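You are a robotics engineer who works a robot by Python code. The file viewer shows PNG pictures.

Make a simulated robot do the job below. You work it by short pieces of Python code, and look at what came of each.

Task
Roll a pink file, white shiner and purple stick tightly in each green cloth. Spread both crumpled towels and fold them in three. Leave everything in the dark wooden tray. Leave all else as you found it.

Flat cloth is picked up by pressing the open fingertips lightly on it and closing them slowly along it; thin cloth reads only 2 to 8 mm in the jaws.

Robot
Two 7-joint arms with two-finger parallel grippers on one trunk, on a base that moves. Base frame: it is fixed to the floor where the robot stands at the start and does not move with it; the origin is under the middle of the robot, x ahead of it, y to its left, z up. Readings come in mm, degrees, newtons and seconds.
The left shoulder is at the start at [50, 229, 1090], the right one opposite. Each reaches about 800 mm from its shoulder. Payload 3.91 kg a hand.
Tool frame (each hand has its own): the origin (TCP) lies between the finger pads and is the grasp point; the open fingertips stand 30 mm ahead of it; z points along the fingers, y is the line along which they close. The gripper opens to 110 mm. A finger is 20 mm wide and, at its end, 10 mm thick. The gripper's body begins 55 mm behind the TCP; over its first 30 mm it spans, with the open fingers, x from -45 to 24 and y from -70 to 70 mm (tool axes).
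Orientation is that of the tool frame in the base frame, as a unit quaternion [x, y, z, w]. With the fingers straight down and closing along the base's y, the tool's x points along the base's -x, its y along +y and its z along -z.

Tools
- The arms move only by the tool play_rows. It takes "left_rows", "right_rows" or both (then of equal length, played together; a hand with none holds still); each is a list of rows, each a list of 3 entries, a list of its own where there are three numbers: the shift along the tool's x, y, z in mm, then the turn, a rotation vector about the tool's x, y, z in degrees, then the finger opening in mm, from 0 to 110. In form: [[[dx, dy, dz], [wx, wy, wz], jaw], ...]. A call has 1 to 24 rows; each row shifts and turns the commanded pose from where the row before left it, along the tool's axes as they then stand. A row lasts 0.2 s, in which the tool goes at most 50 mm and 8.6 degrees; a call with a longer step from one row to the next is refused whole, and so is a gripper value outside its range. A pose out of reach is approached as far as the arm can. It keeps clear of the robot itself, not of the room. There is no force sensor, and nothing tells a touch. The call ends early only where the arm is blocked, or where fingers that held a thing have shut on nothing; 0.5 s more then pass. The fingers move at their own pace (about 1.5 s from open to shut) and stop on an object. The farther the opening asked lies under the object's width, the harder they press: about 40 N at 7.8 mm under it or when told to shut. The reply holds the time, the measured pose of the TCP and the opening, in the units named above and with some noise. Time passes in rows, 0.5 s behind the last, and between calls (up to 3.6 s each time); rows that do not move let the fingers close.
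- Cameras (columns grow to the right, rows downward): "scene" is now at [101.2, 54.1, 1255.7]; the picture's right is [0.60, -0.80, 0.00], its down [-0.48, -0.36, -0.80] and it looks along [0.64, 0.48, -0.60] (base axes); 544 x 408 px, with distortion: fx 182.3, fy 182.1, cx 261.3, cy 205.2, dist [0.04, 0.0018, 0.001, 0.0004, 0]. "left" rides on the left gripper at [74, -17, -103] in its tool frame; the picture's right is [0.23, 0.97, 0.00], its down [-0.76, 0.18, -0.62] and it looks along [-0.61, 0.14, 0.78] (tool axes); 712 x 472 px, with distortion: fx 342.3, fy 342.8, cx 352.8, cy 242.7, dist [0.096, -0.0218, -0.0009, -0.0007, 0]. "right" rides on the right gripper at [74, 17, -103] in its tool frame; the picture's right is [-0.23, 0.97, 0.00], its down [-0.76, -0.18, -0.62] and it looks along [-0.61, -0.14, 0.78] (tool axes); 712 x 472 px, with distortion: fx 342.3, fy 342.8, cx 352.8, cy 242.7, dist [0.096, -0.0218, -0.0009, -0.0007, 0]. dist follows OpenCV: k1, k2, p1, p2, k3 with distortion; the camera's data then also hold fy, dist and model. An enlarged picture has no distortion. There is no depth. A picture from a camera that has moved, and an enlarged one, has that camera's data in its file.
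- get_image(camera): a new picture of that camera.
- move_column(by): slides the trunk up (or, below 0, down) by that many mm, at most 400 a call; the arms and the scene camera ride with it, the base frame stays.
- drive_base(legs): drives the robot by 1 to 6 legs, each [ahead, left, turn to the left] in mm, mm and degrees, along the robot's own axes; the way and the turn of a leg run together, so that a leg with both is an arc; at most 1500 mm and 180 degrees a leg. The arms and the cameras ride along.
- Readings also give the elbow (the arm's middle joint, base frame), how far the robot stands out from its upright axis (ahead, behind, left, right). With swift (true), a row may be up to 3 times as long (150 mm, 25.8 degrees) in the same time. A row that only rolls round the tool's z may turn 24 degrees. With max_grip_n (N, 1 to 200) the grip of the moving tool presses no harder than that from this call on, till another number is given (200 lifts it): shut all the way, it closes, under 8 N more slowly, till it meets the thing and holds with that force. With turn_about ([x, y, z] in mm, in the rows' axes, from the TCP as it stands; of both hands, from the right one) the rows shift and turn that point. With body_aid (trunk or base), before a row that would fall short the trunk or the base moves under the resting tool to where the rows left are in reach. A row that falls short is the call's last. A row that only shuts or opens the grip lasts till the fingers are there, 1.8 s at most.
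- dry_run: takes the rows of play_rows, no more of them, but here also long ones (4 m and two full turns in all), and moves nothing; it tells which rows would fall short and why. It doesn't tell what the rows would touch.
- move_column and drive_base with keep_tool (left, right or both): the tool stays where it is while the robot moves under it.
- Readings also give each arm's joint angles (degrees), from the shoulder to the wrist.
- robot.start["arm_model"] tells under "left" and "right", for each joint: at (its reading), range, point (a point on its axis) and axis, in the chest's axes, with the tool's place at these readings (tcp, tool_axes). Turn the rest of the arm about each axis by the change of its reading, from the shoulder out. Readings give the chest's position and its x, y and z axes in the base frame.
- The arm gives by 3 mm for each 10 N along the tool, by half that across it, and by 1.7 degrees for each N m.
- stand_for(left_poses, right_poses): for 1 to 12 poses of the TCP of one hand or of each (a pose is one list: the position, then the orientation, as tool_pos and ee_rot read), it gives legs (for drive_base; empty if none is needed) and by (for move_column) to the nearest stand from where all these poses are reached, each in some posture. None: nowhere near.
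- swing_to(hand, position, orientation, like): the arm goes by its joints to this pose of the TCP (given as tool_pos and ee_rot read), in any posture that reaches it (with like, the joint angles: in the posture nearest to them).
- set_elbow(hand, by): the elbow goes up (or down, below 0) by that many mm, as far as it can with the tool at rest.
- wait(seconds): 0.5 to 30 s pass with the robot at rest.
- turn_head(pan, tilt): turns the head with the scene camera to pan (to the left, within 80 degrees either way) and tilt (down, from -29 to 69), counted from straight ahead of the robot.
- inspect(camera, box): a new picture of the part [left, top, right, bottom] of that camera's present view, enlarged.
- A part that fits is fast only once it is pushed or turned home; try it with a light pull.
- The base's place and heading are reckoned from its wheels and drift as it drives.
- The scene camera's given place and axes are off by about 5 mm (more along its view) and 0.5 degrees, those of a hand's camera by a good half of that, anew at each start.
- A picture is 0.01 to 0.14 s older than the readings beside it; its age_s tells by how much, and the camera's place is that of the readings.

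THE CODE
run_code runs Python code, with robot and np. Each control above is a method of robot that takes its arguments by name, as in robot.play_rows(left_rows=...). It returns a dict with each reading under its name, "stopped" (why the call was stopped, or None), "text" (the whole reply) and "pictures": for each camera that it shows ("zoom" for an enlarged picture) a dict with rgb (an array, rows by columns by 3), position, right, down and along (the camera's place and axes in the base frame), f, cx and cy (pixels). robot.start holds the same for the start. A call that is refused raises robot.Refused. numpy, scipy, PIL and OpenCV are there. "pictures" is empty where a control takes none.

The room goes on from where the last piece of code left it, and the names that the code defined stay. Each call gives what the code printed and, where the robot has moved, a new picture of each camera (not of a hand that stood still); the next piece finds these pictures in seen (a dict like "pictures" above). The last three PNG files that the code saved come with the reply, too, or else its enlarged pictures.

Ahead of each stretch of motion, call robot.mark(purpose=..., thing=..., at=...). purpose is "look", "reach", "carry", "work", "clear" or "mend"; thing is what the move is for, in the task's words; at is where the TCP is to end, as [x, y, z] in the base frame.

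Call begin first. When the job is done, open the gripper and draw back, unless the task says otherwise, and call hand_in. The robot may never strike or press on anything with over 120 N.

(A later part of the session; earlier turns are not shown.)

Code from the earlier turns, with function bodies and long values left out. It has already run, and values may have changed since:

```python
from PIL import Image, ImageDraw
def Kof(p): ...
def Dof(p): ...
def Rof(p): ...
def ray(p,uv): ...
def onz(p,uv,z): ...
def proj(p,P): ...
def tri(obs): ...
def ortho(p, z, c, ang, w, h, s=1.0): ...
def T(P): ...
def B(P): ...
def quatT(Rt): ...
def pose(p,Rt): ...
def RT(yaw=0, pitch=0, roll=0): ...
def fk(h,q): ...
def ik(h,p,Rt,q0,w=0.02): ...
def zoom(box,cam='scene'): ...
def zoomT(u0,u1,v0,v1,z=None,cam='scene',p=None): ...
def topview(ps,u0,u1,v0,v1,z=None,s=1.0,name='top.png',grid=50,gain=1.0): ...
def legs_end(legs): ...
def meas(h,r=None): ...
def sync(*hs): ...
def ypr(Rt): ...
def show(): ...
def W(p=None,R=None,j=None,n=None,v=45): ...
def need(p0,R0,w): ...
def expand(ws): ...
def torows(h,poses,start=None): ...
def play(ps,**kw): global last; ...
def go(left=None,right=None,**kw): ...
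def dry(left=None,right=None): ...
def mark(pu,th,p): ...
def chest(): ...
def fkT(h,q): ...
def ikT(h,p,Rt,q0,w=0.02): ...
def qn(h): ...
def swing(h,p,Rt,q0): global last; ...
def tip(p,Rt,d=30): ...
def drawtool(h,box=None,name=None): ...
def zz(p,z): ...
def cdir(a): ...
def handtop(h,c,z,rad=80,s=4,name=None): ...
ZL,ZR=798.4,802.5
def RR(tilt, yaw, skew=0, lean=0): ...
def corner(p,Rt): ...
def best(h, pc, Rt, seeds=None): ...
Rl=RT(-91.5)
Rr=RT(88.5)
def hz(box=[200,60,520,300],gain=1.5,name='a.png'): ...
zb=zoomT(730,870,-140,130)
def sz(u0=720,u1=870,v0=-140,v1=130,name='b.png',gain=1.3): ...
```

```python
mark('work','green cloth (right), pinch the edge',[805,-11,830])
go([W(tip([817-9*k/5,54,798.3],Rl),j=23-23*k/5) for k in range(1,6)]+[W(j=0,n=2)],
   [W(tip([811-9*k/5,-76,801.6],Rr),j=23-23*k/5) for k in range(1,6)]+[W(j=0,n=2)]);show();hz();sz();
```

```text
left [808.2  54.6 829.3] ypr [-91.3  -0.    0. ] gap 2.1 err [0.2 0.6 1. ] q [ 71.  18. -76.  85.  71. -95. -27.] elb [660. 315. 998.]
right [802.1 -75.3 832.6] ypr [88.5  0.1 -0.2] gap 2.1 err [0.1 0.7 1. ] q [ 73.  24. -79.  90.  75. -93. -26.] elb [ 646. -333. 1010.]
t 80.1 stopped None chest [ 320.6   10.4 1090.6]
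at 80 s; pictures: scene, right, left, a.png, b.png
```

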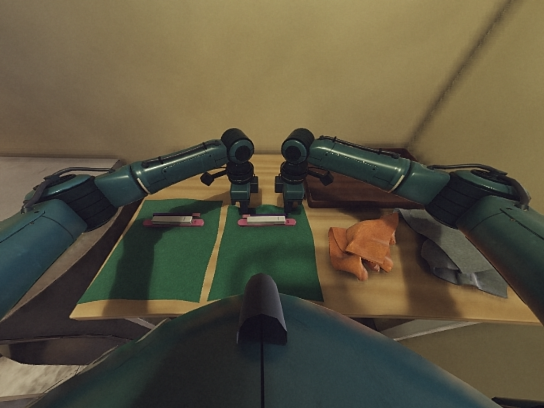

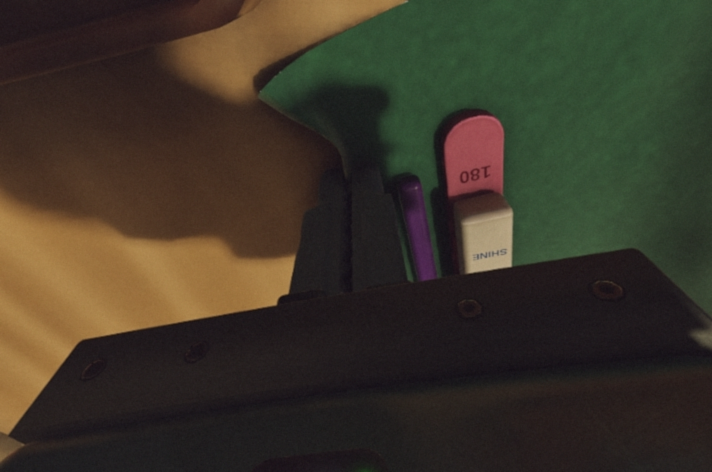

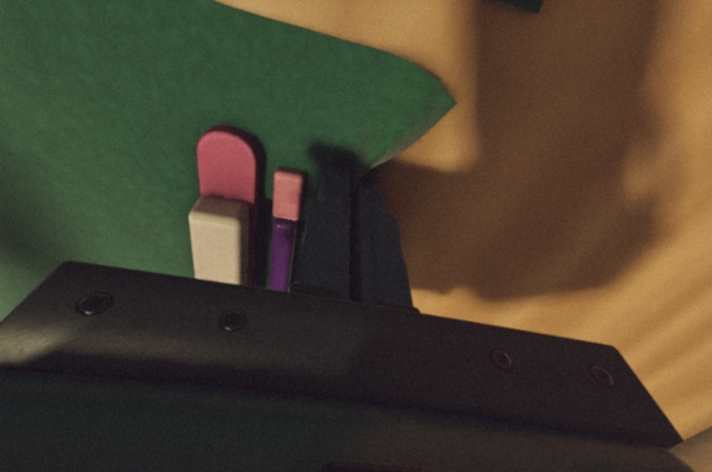

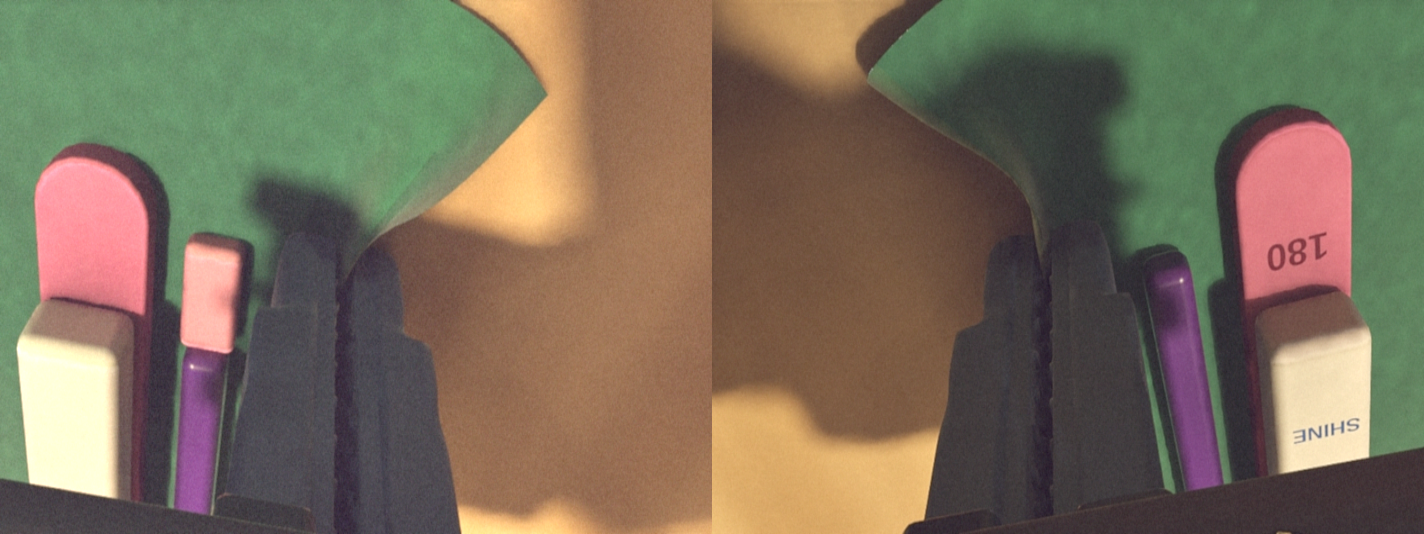

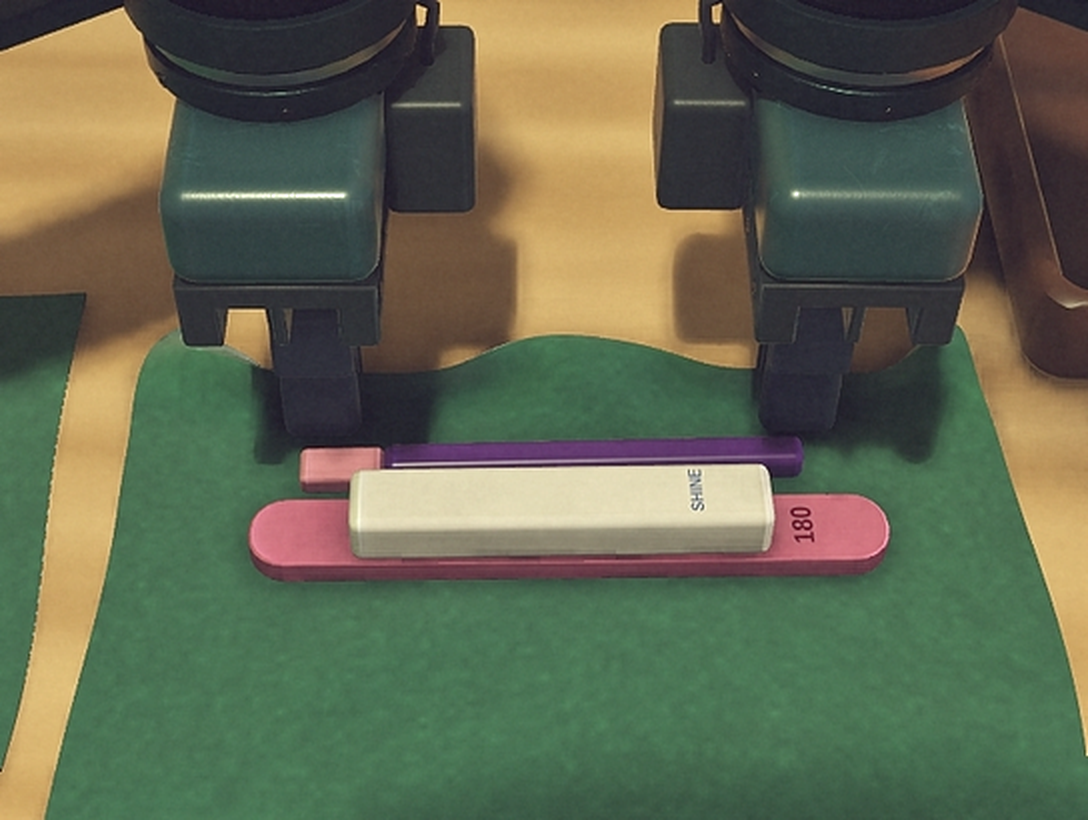

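```python
mark('work','green cloth (right), fold over the tools',[730,-11,850])
DR=np.array([-7.5,0,3.3])  # right-arm told frame minus left (includes the cloth's skew)
def both(seq,vl=54,vr=-76,lean=0,sk=-1.5,**kw):
    # seq: (u,z,tilt,jaw,opts) of the finger tips in the left arm's frame
    l=[];r_=[]
    for s in seq:
        u,z,t,j=s[:4];o=s[4] if len(s)>4 else {}
        a=RR(t,-90,sk,lean);b=RR(t,90,sk,lean);d=o.get('d',30);o={k:v for k,v in o.items() if k!='d'}
        l.append(W(tip([u,vl,z],a,d),a,j,**o));r_.append(W(tip(np.array([u,vr,z])+DR,b,d),b,j,**o))
    return go(l,r_,**kw)
both([(805,822,0,0,dict(v=12)),(793,842,8,0,dict(v=12)),(768,850,20,0,dict(v=14))]);show();hz([130,0,590,345]);sz(u0=690);
```

```text
left [757.7  54.5 878.2] ypr [-91.4  -0.2  19.8] gap 2.1 err [-0.1  0.2  0. ] q [ 74.  25. -79. 113.  58. -97.  -8.] elb [ 653.  351. 1014.]
right [750.8 -75.3 881.3] ypr [ 88.5   0.2 -20. ] gap 2.1 err [ 0.6  0.5 -0.2] q [ 76.  32. -81. 118.  60. -94.  -7.] elb [ 634. -369. 1029.]
t 82.4 stopped None chest [ 321.2   10.2 1091.2]
at 82 s; pictures: scene, right, left, a.png, b.png
```

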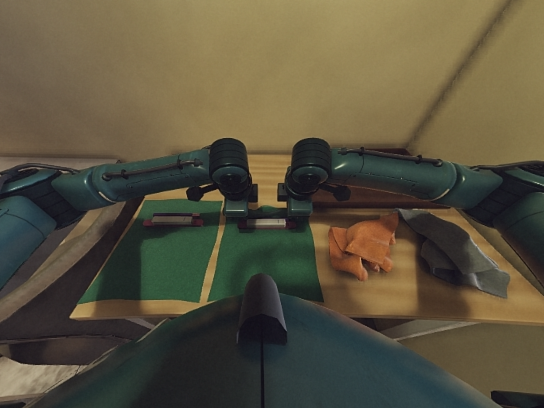

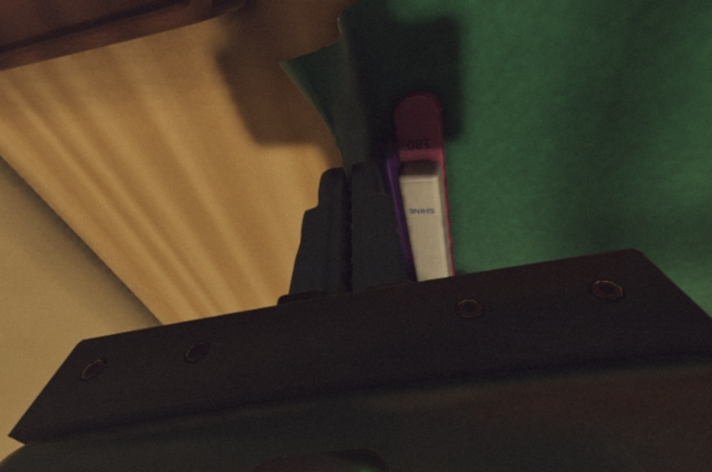

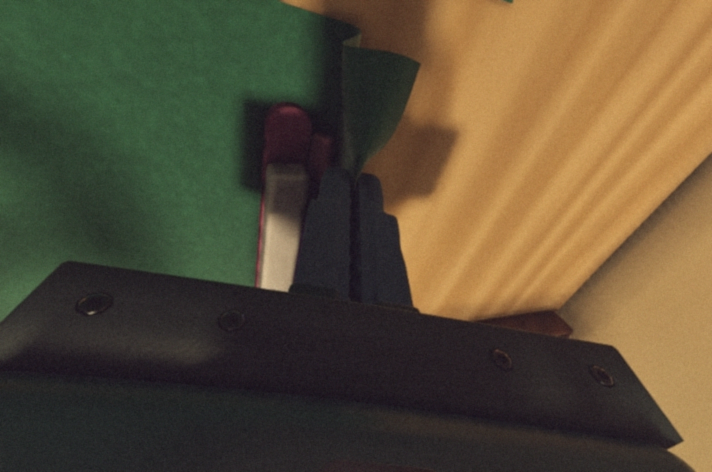

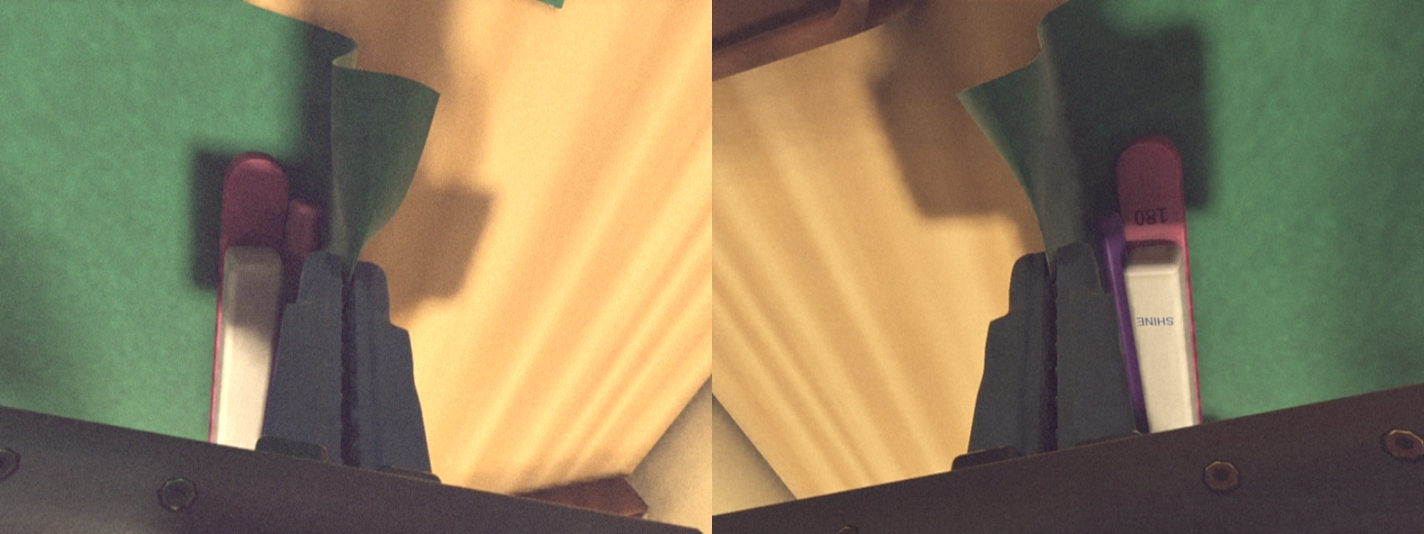

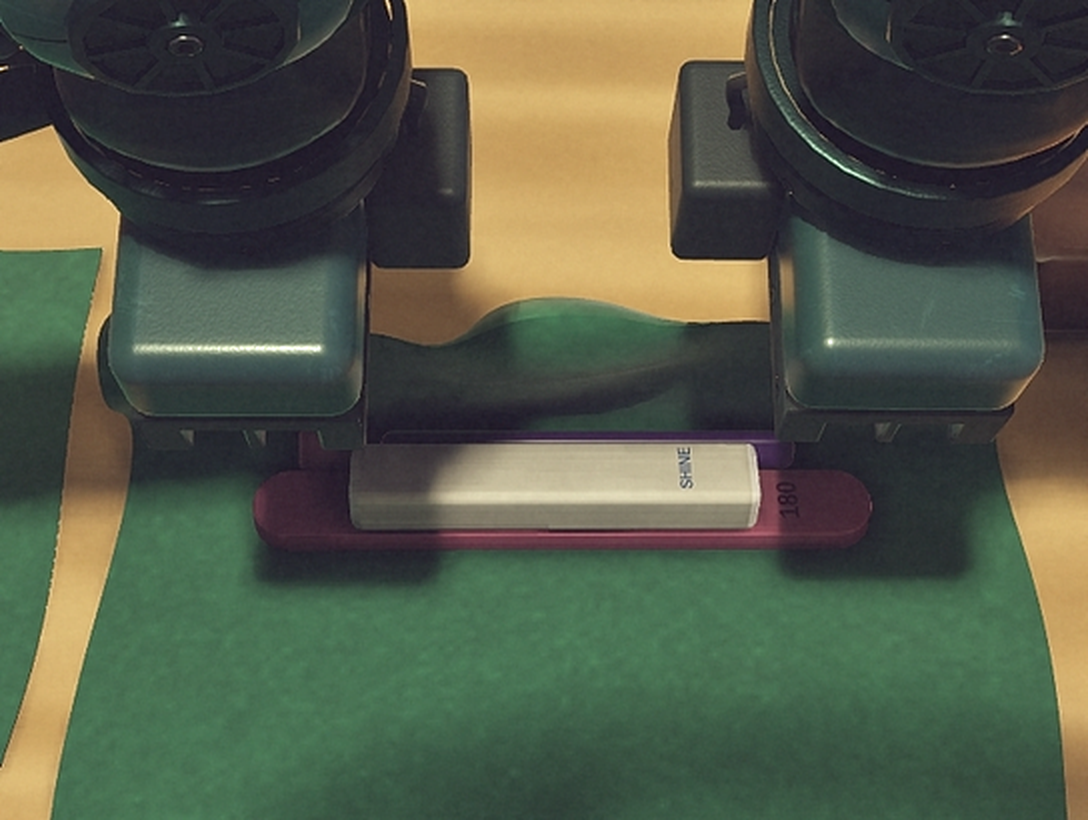

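```python
both([(740,843,32,0,dict(v=16)),(715,828,42,0,dict(v=16))],vl=57,vr=-79);show();hz([130,0,590,345]);sz(u0=660,u1=830);
```

```text
left [694.7  57.3 850.5] ypr [-91.4   0.2  42. ] gap 2.1 err [-0.2 -0.2  0.2] q [  69.   26.  -95.  133.   25. -103.   11.] elb [643. 352. 987.]
right [687.  -76.8 853.4] ypr [ 88.5   0.3 -41.9] gap 2.1 err [-0.5  1.6 -0.2] q [  70.   32.  -96.  138.   26. -102.   12.] elb [ 623. -368.  996.]
t 84.2 stopped None chest [ 321.2   10.2 1090.8]
at 84 s; pictures: scene, right, left, a.png, b.png
```

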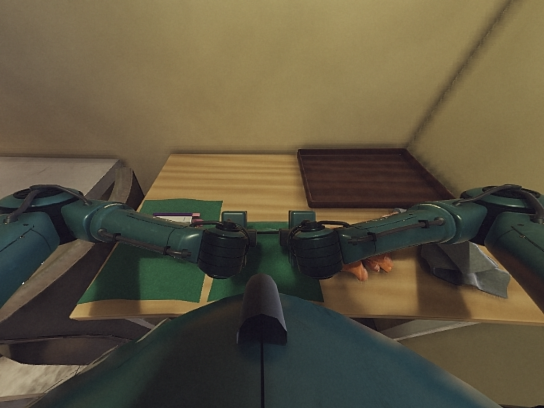

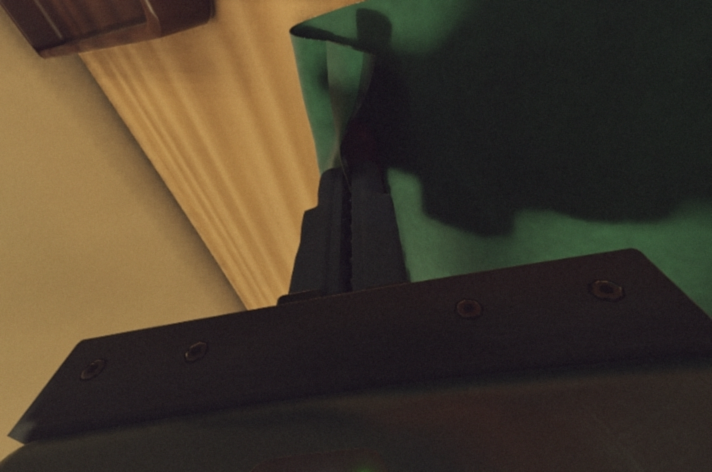

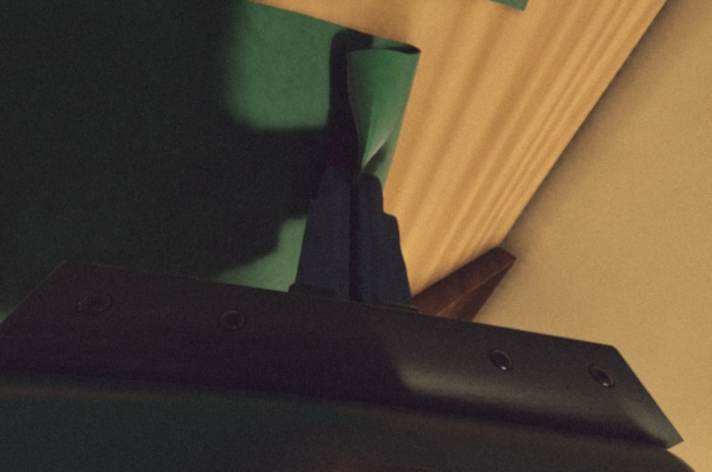

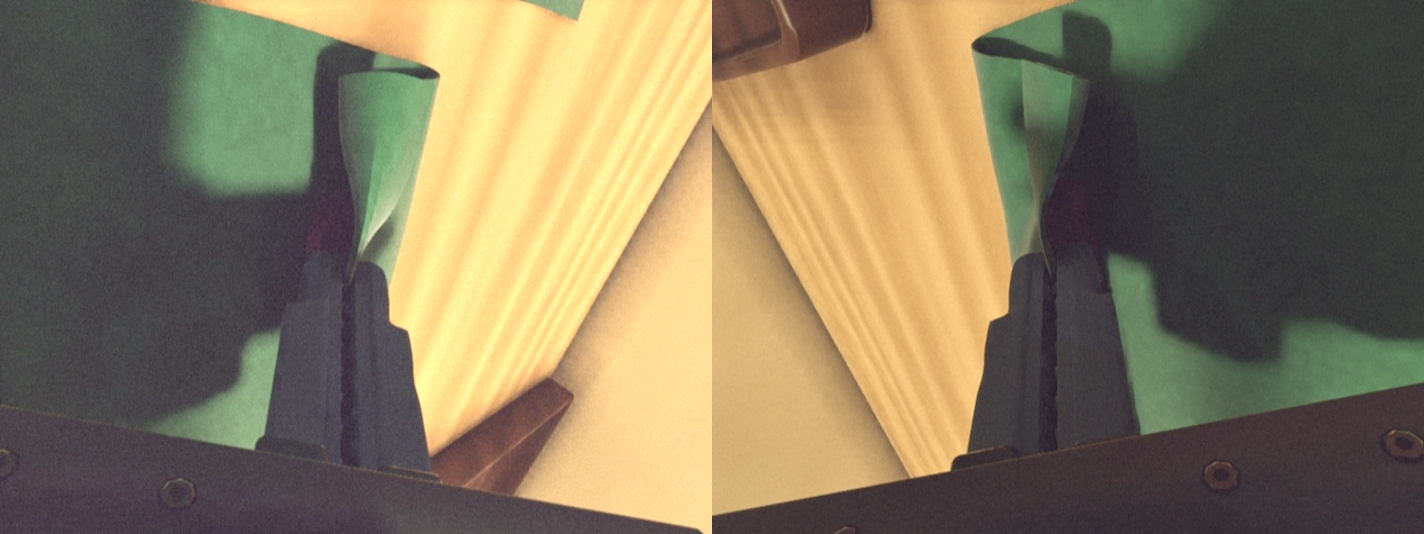

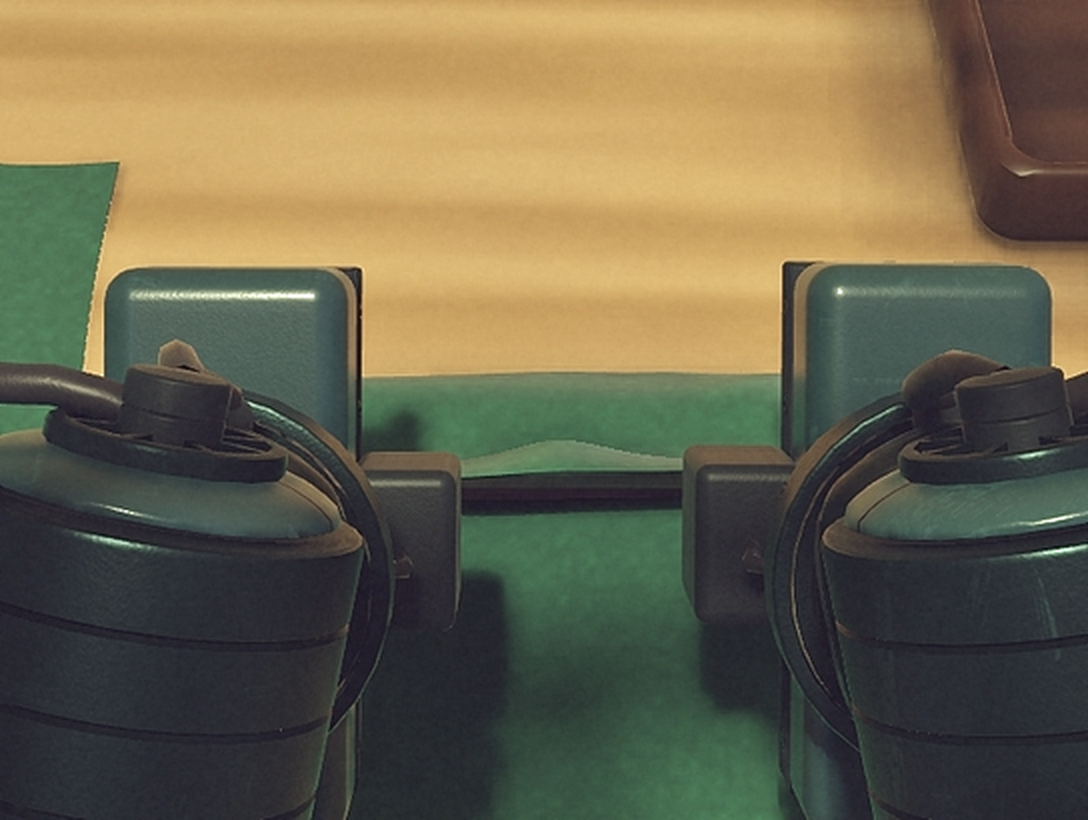

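```python
zb=sz(u0=700,u1=790,v0=-50,v1=30)
Image.fromarray(np.hstack([handtop('left',[740,70],ZL+8,70,5),handtop('right',[735,-90],ZR+8,70,5)])).point(lambda x:min(255,255*(x/180)**0.7)).save('a.png')
topview([zb],680,800,-70,50,z=806,s=5,grid=10,gain=1.6);
```

```text
at 84 s; pictures: b.png, a.png, top.png
```

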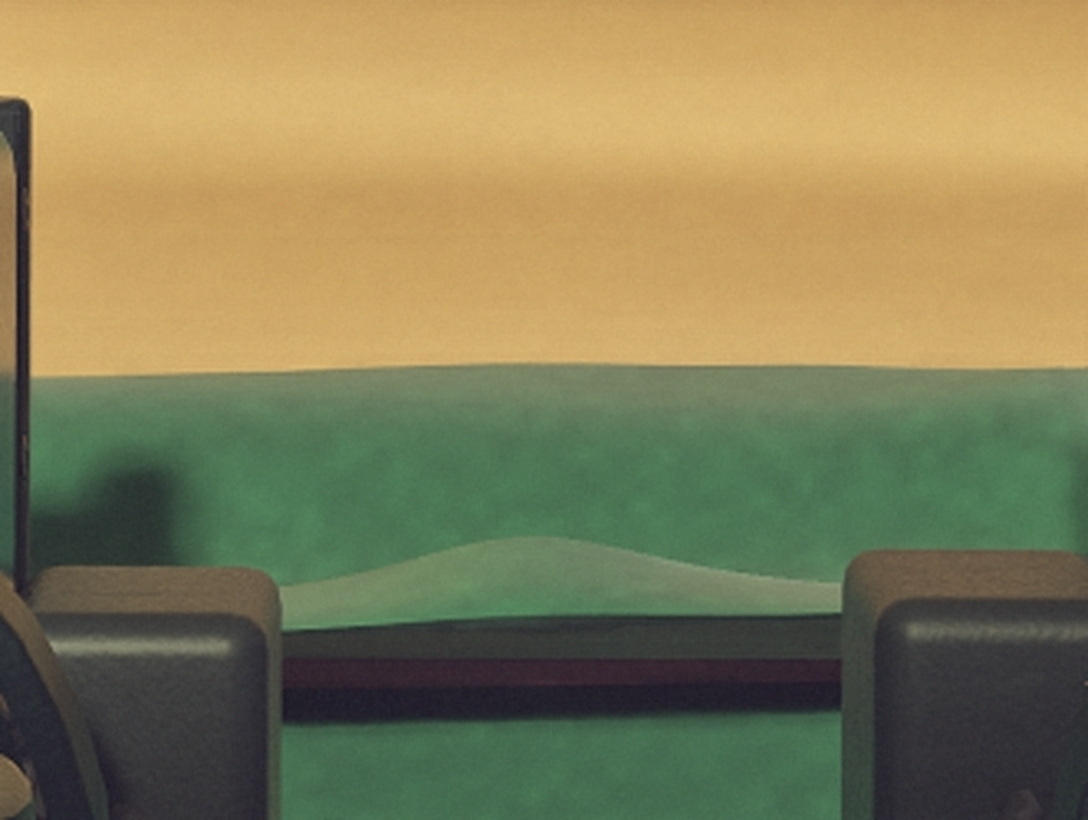

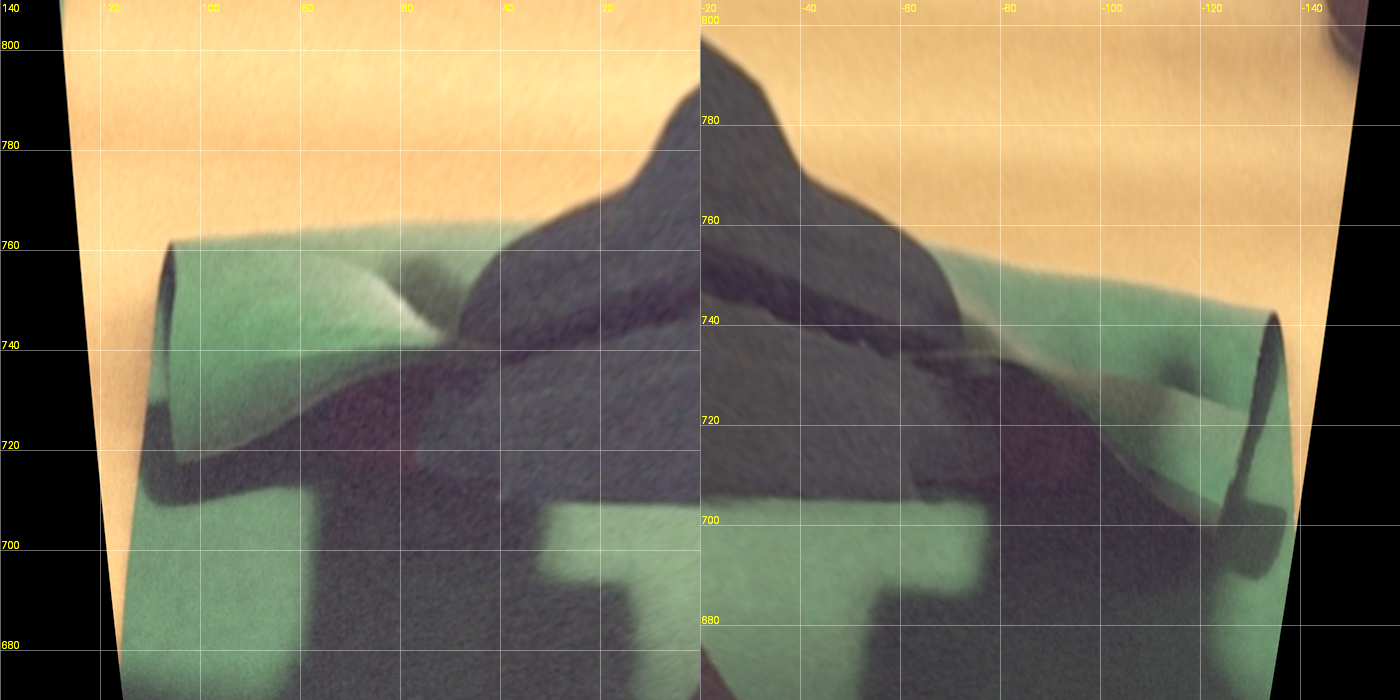

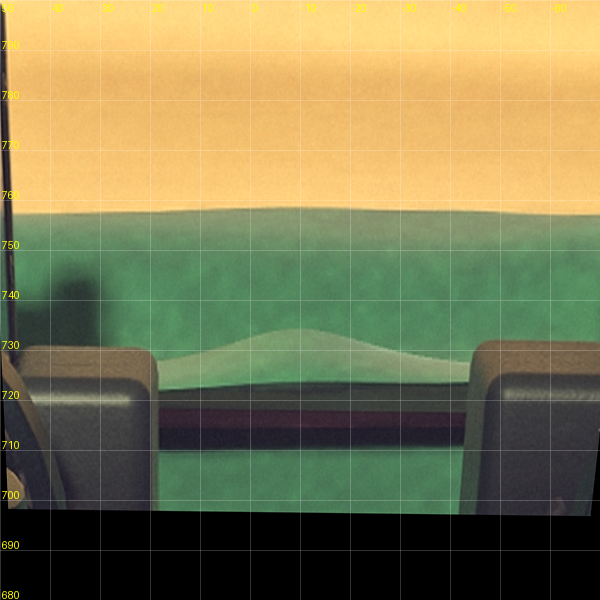

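```python
both([(740,850,28,0,dict(v=14)),(752,870,15,0,dict(v=10)),(752,886,10,0,dict(v=6))],vl=58,vr=-80);show();hz([130,0,590,345]);sz(u0=670,u1=830);
```

```text
left [746.9  57.5 915. ] ypr [-91.7   0.2  10.4] gap 2.1 err [ 0.1 -0.6 -0.5] q [  79.   25.  -76.  110.   73. -100.  -10.] elb [ 659.  349. 1040.]
right [738.7 -78.  917.9] ypr [ 88.6   0.4 -10.3] gap 2.1 err [-0.6  1.9 -0.9] q [  80.   31.  -76.  114.   75. -100.  -10.] elb [ 638. -366. 1047.]
t 86.5 stopped None chest [ 321.2   10.2 1090.5]
at 87 s; pictures: scene, right, left, a.png, b.png
```

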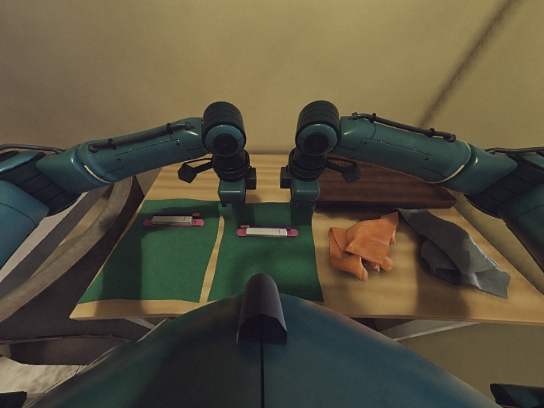

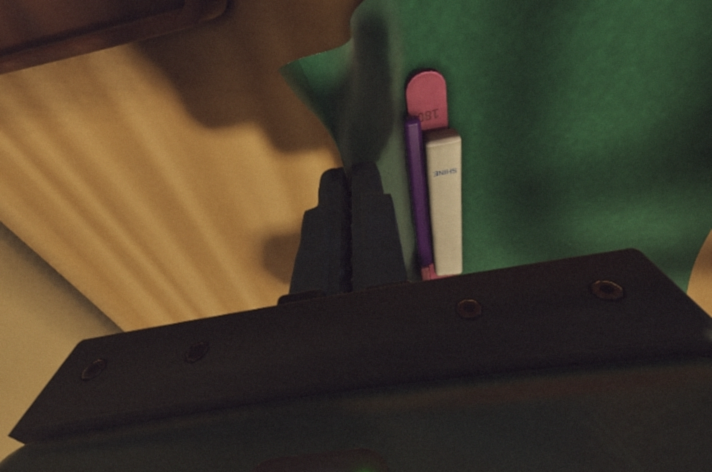

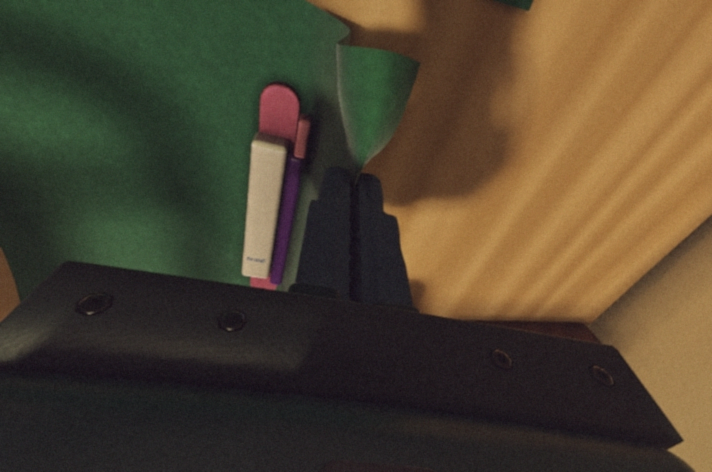

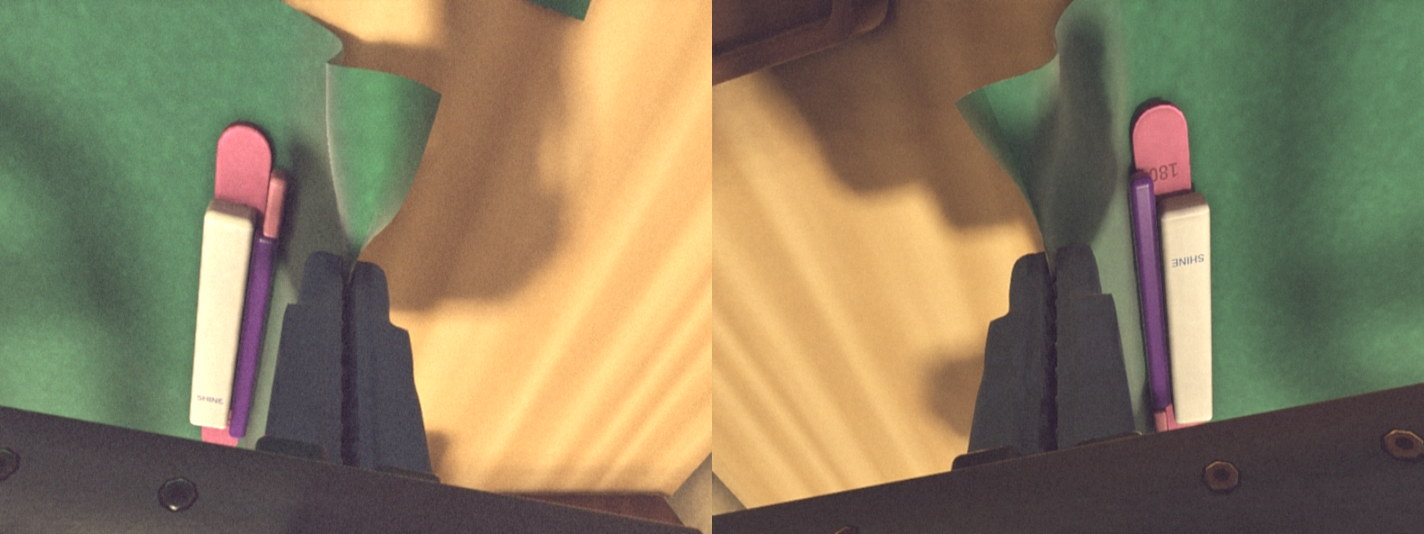

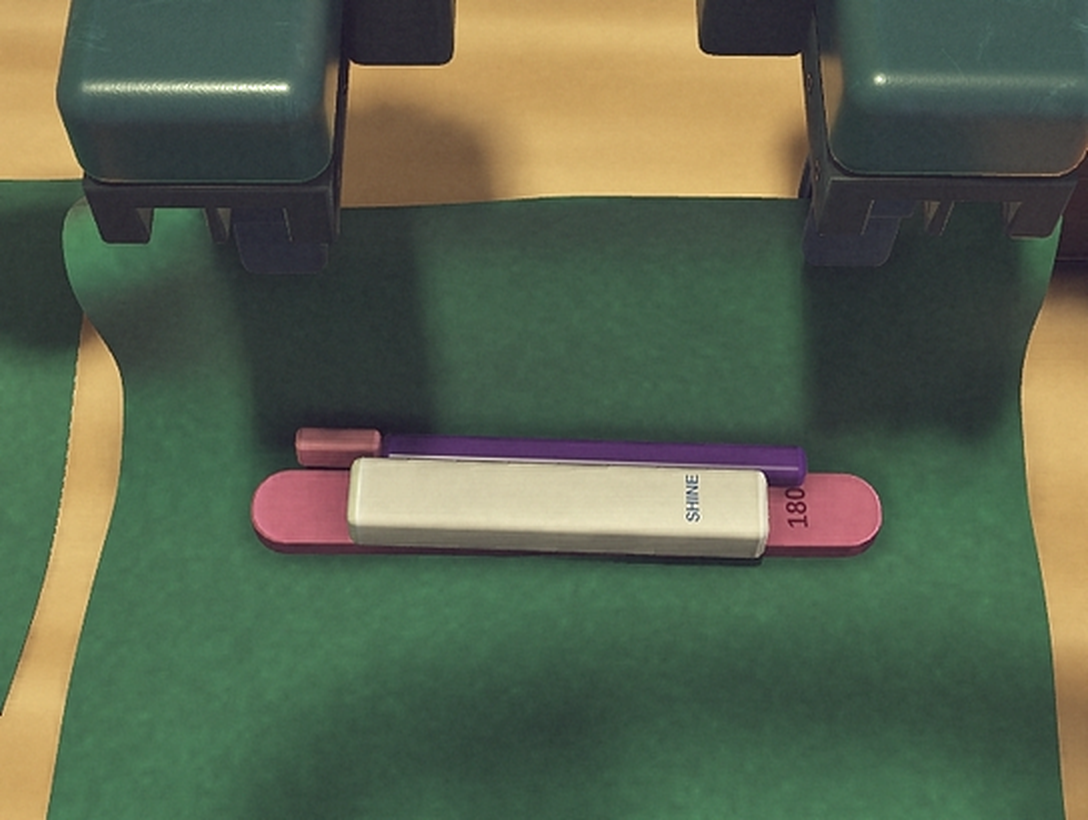

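```python
both([(738,900,10,0,dict(v=7))],vl=58,vr=-80);show();hz([130,0,590,345]);sz(u0=650,u1=810);
```

```text
left [733.   57.7 929.1] ypr [-91.3   0.1  10.1] gap 2.1 err [ 0.3 -0.5 -0.4] q [  82.   26.  -78.  112.   77. -100.   -7.] elb [ 661.  351. 1059.]
right [724.6 -78.2 932.1] ypr [ 88.6   0.4 -10.3] gap 2.1 err [-0.7  1.7 -0.7] q [  81.   31.  -75.  117.   77. -101.   -7.] elb [ 639. -368. 1054.]
t 87.6 stopped None chest [ 320.9   10.4 1093.1]
at 88 s; pictures: scene, right, left, a.png, b.png
```

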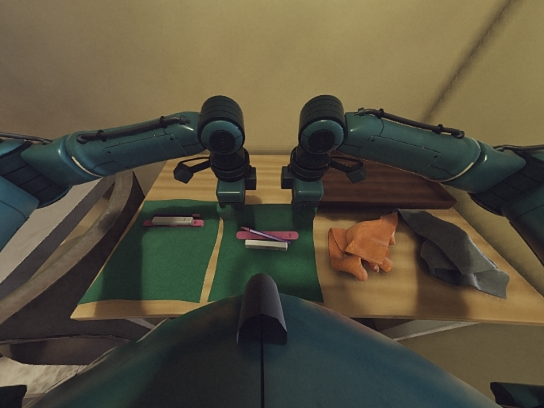

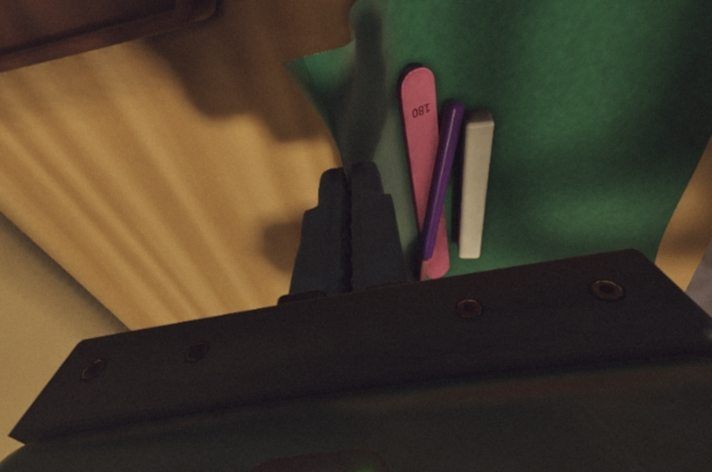

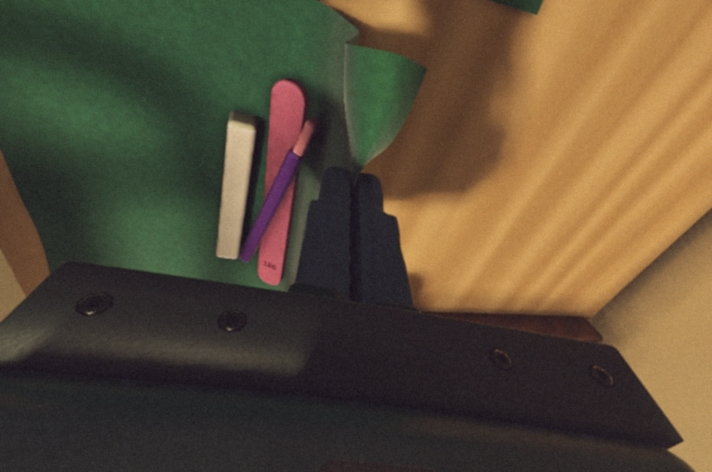

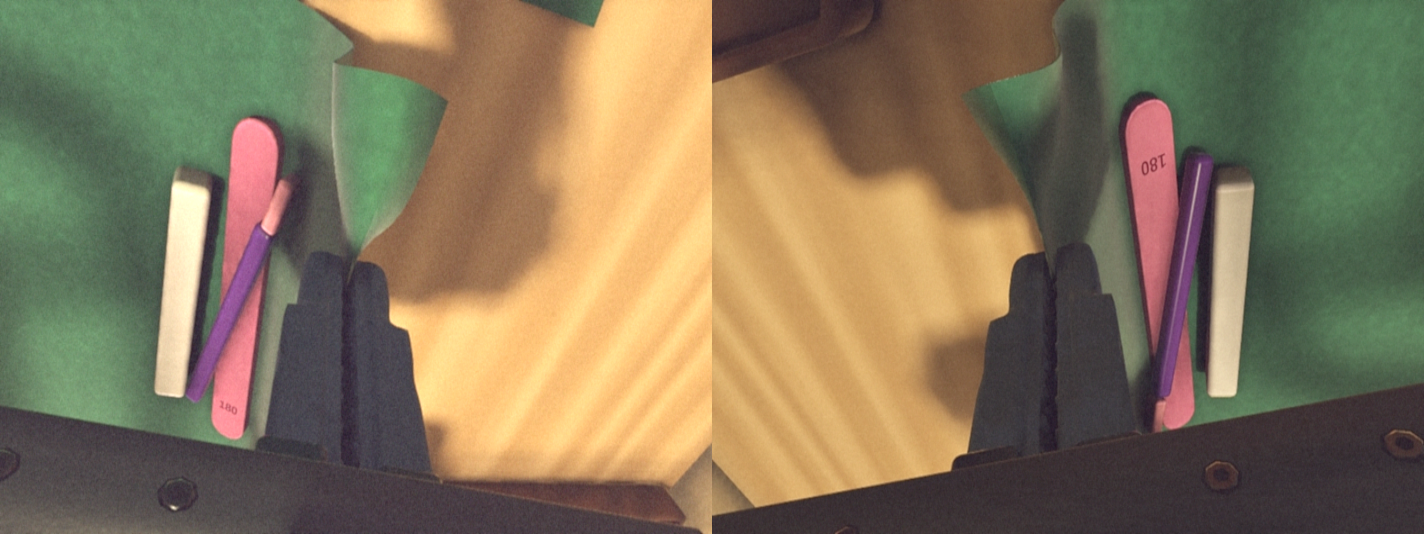

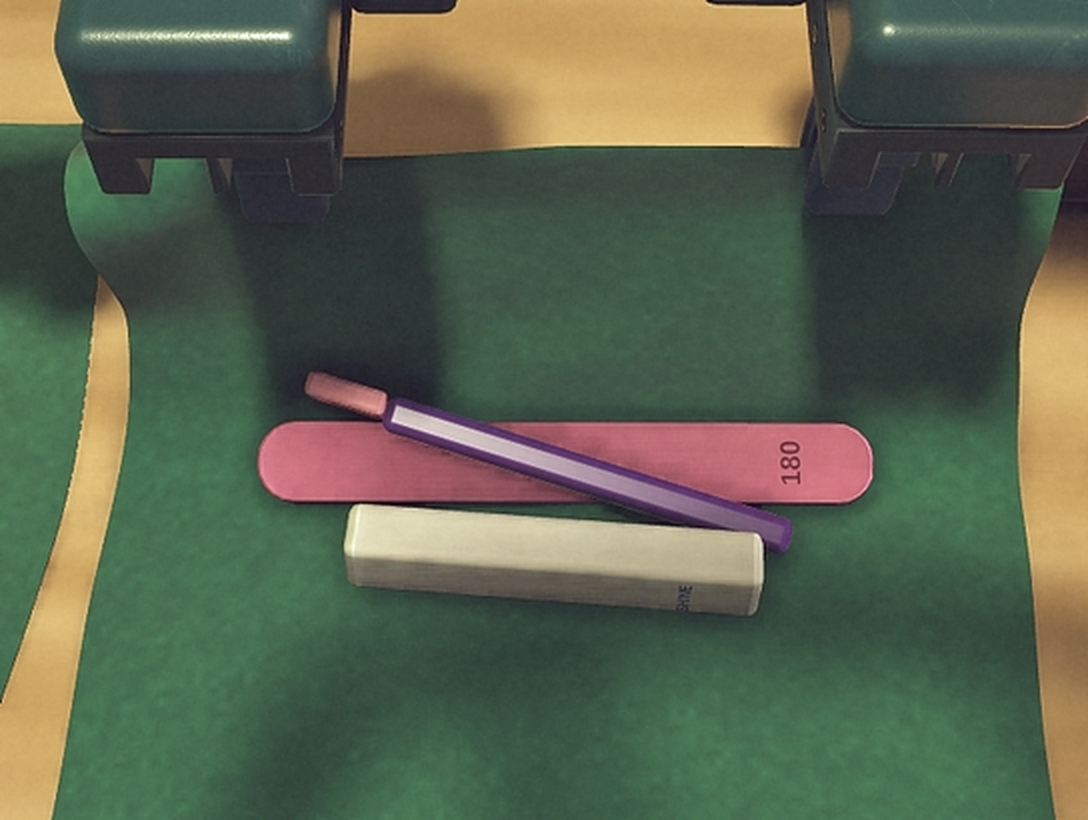

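```python
both([(722,912,8,0,dict(v=7))],vl=58,vr=-80);show();hz([130,0,590,345]);sz(u0=640,u1=800);
```

```text
left [718.   57.7 940.9] ypr [-91.4   0.3   8.4] gap 2.1 err [ 0.2 -0.4 -0.8] q [  86.   26.  -78.  114.   82. -100.   -5.] elb [ 661.  354. 1072.]
right [710.3 -78.7 943.6] ypr [88.6  0.  -8.3] gap 2.1 err [ 0.   1.2 -1.4] q [  85.   32.  -77.  118.   83. -101.   -5.] elb [ 640. -370. 1072.]
t 88.7 stopped None chest [ 321.2   10.2 1090. ]
at 90 s; pictures: scene, right, left, a.png, b.png
```

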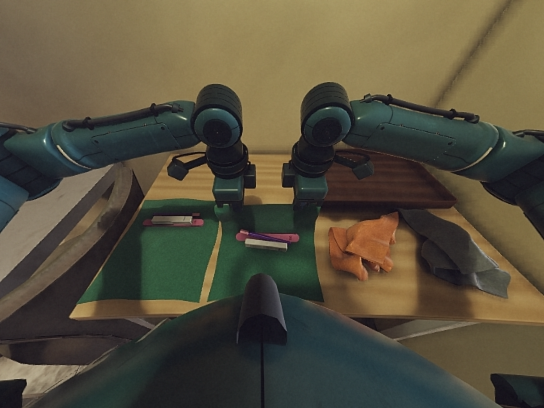

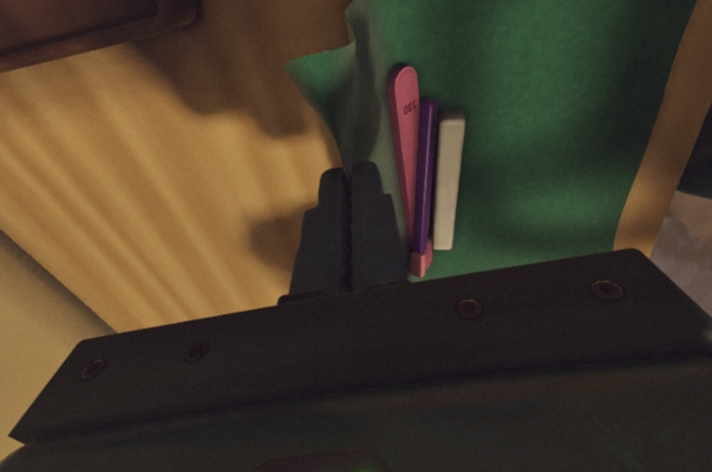

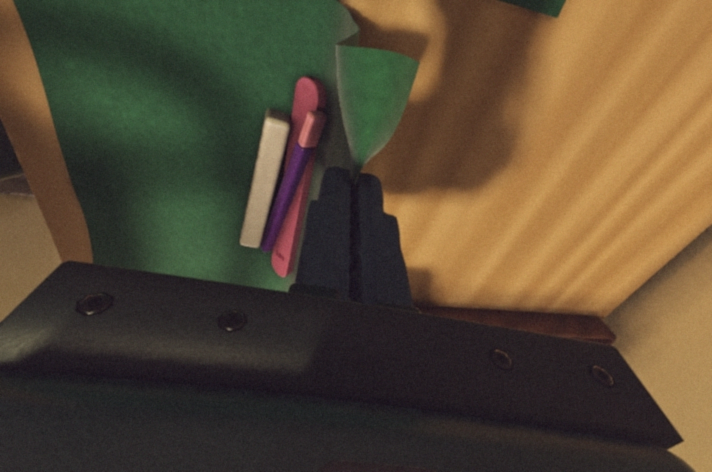

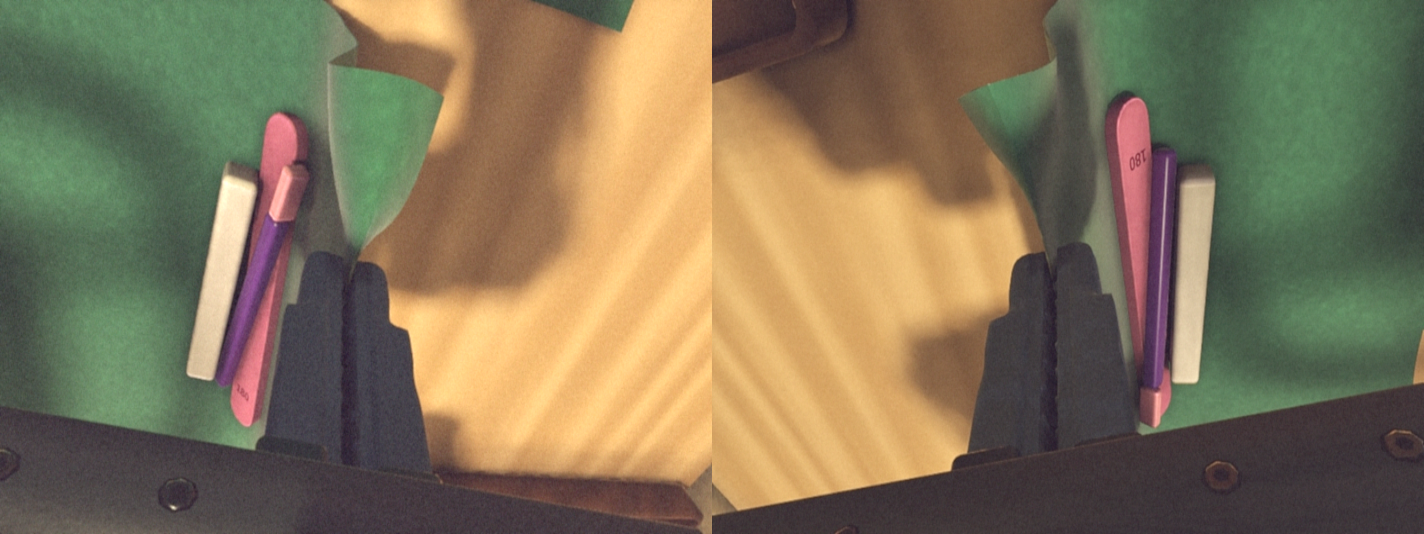

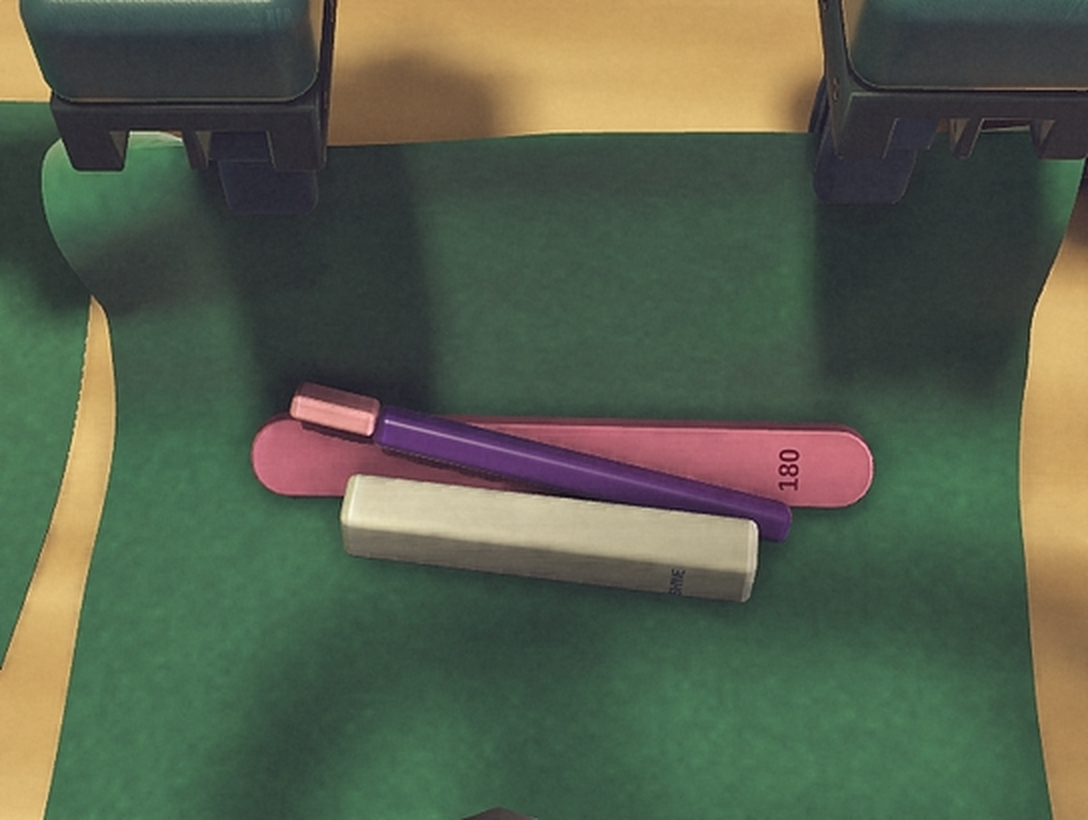

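```python
both([(695,910,8,0,dict(v=8)),(672,893,8,0,dict(v=10))],vl=58,vr=-80);show();hz([130,0,590,345]);sz(u0=620,u1=780);
```

```text
left [667.1  58.5 922.4] ypr [-91.4   0.2   8.1] gap 2.1 err [-0.7  0.4 -0.3] q [ 87.  27. -82. 124.  83. -97.   5.] elb [ 661.  358. 1076.]
right [660.1 -78.5 925.8] ypr [88.6 -0.  -8.2] gap 2.1 err [-0.2  1.3 -0.2] q [ 87.  33. -82. 129.  84. -98.   5.] elb [ 636. -376. 1077.]
t 91.5 stopped None chest [ 321.1   10.4 1088.2]
at 92 s; pictures: scene, right, left, a.png, b.png
```

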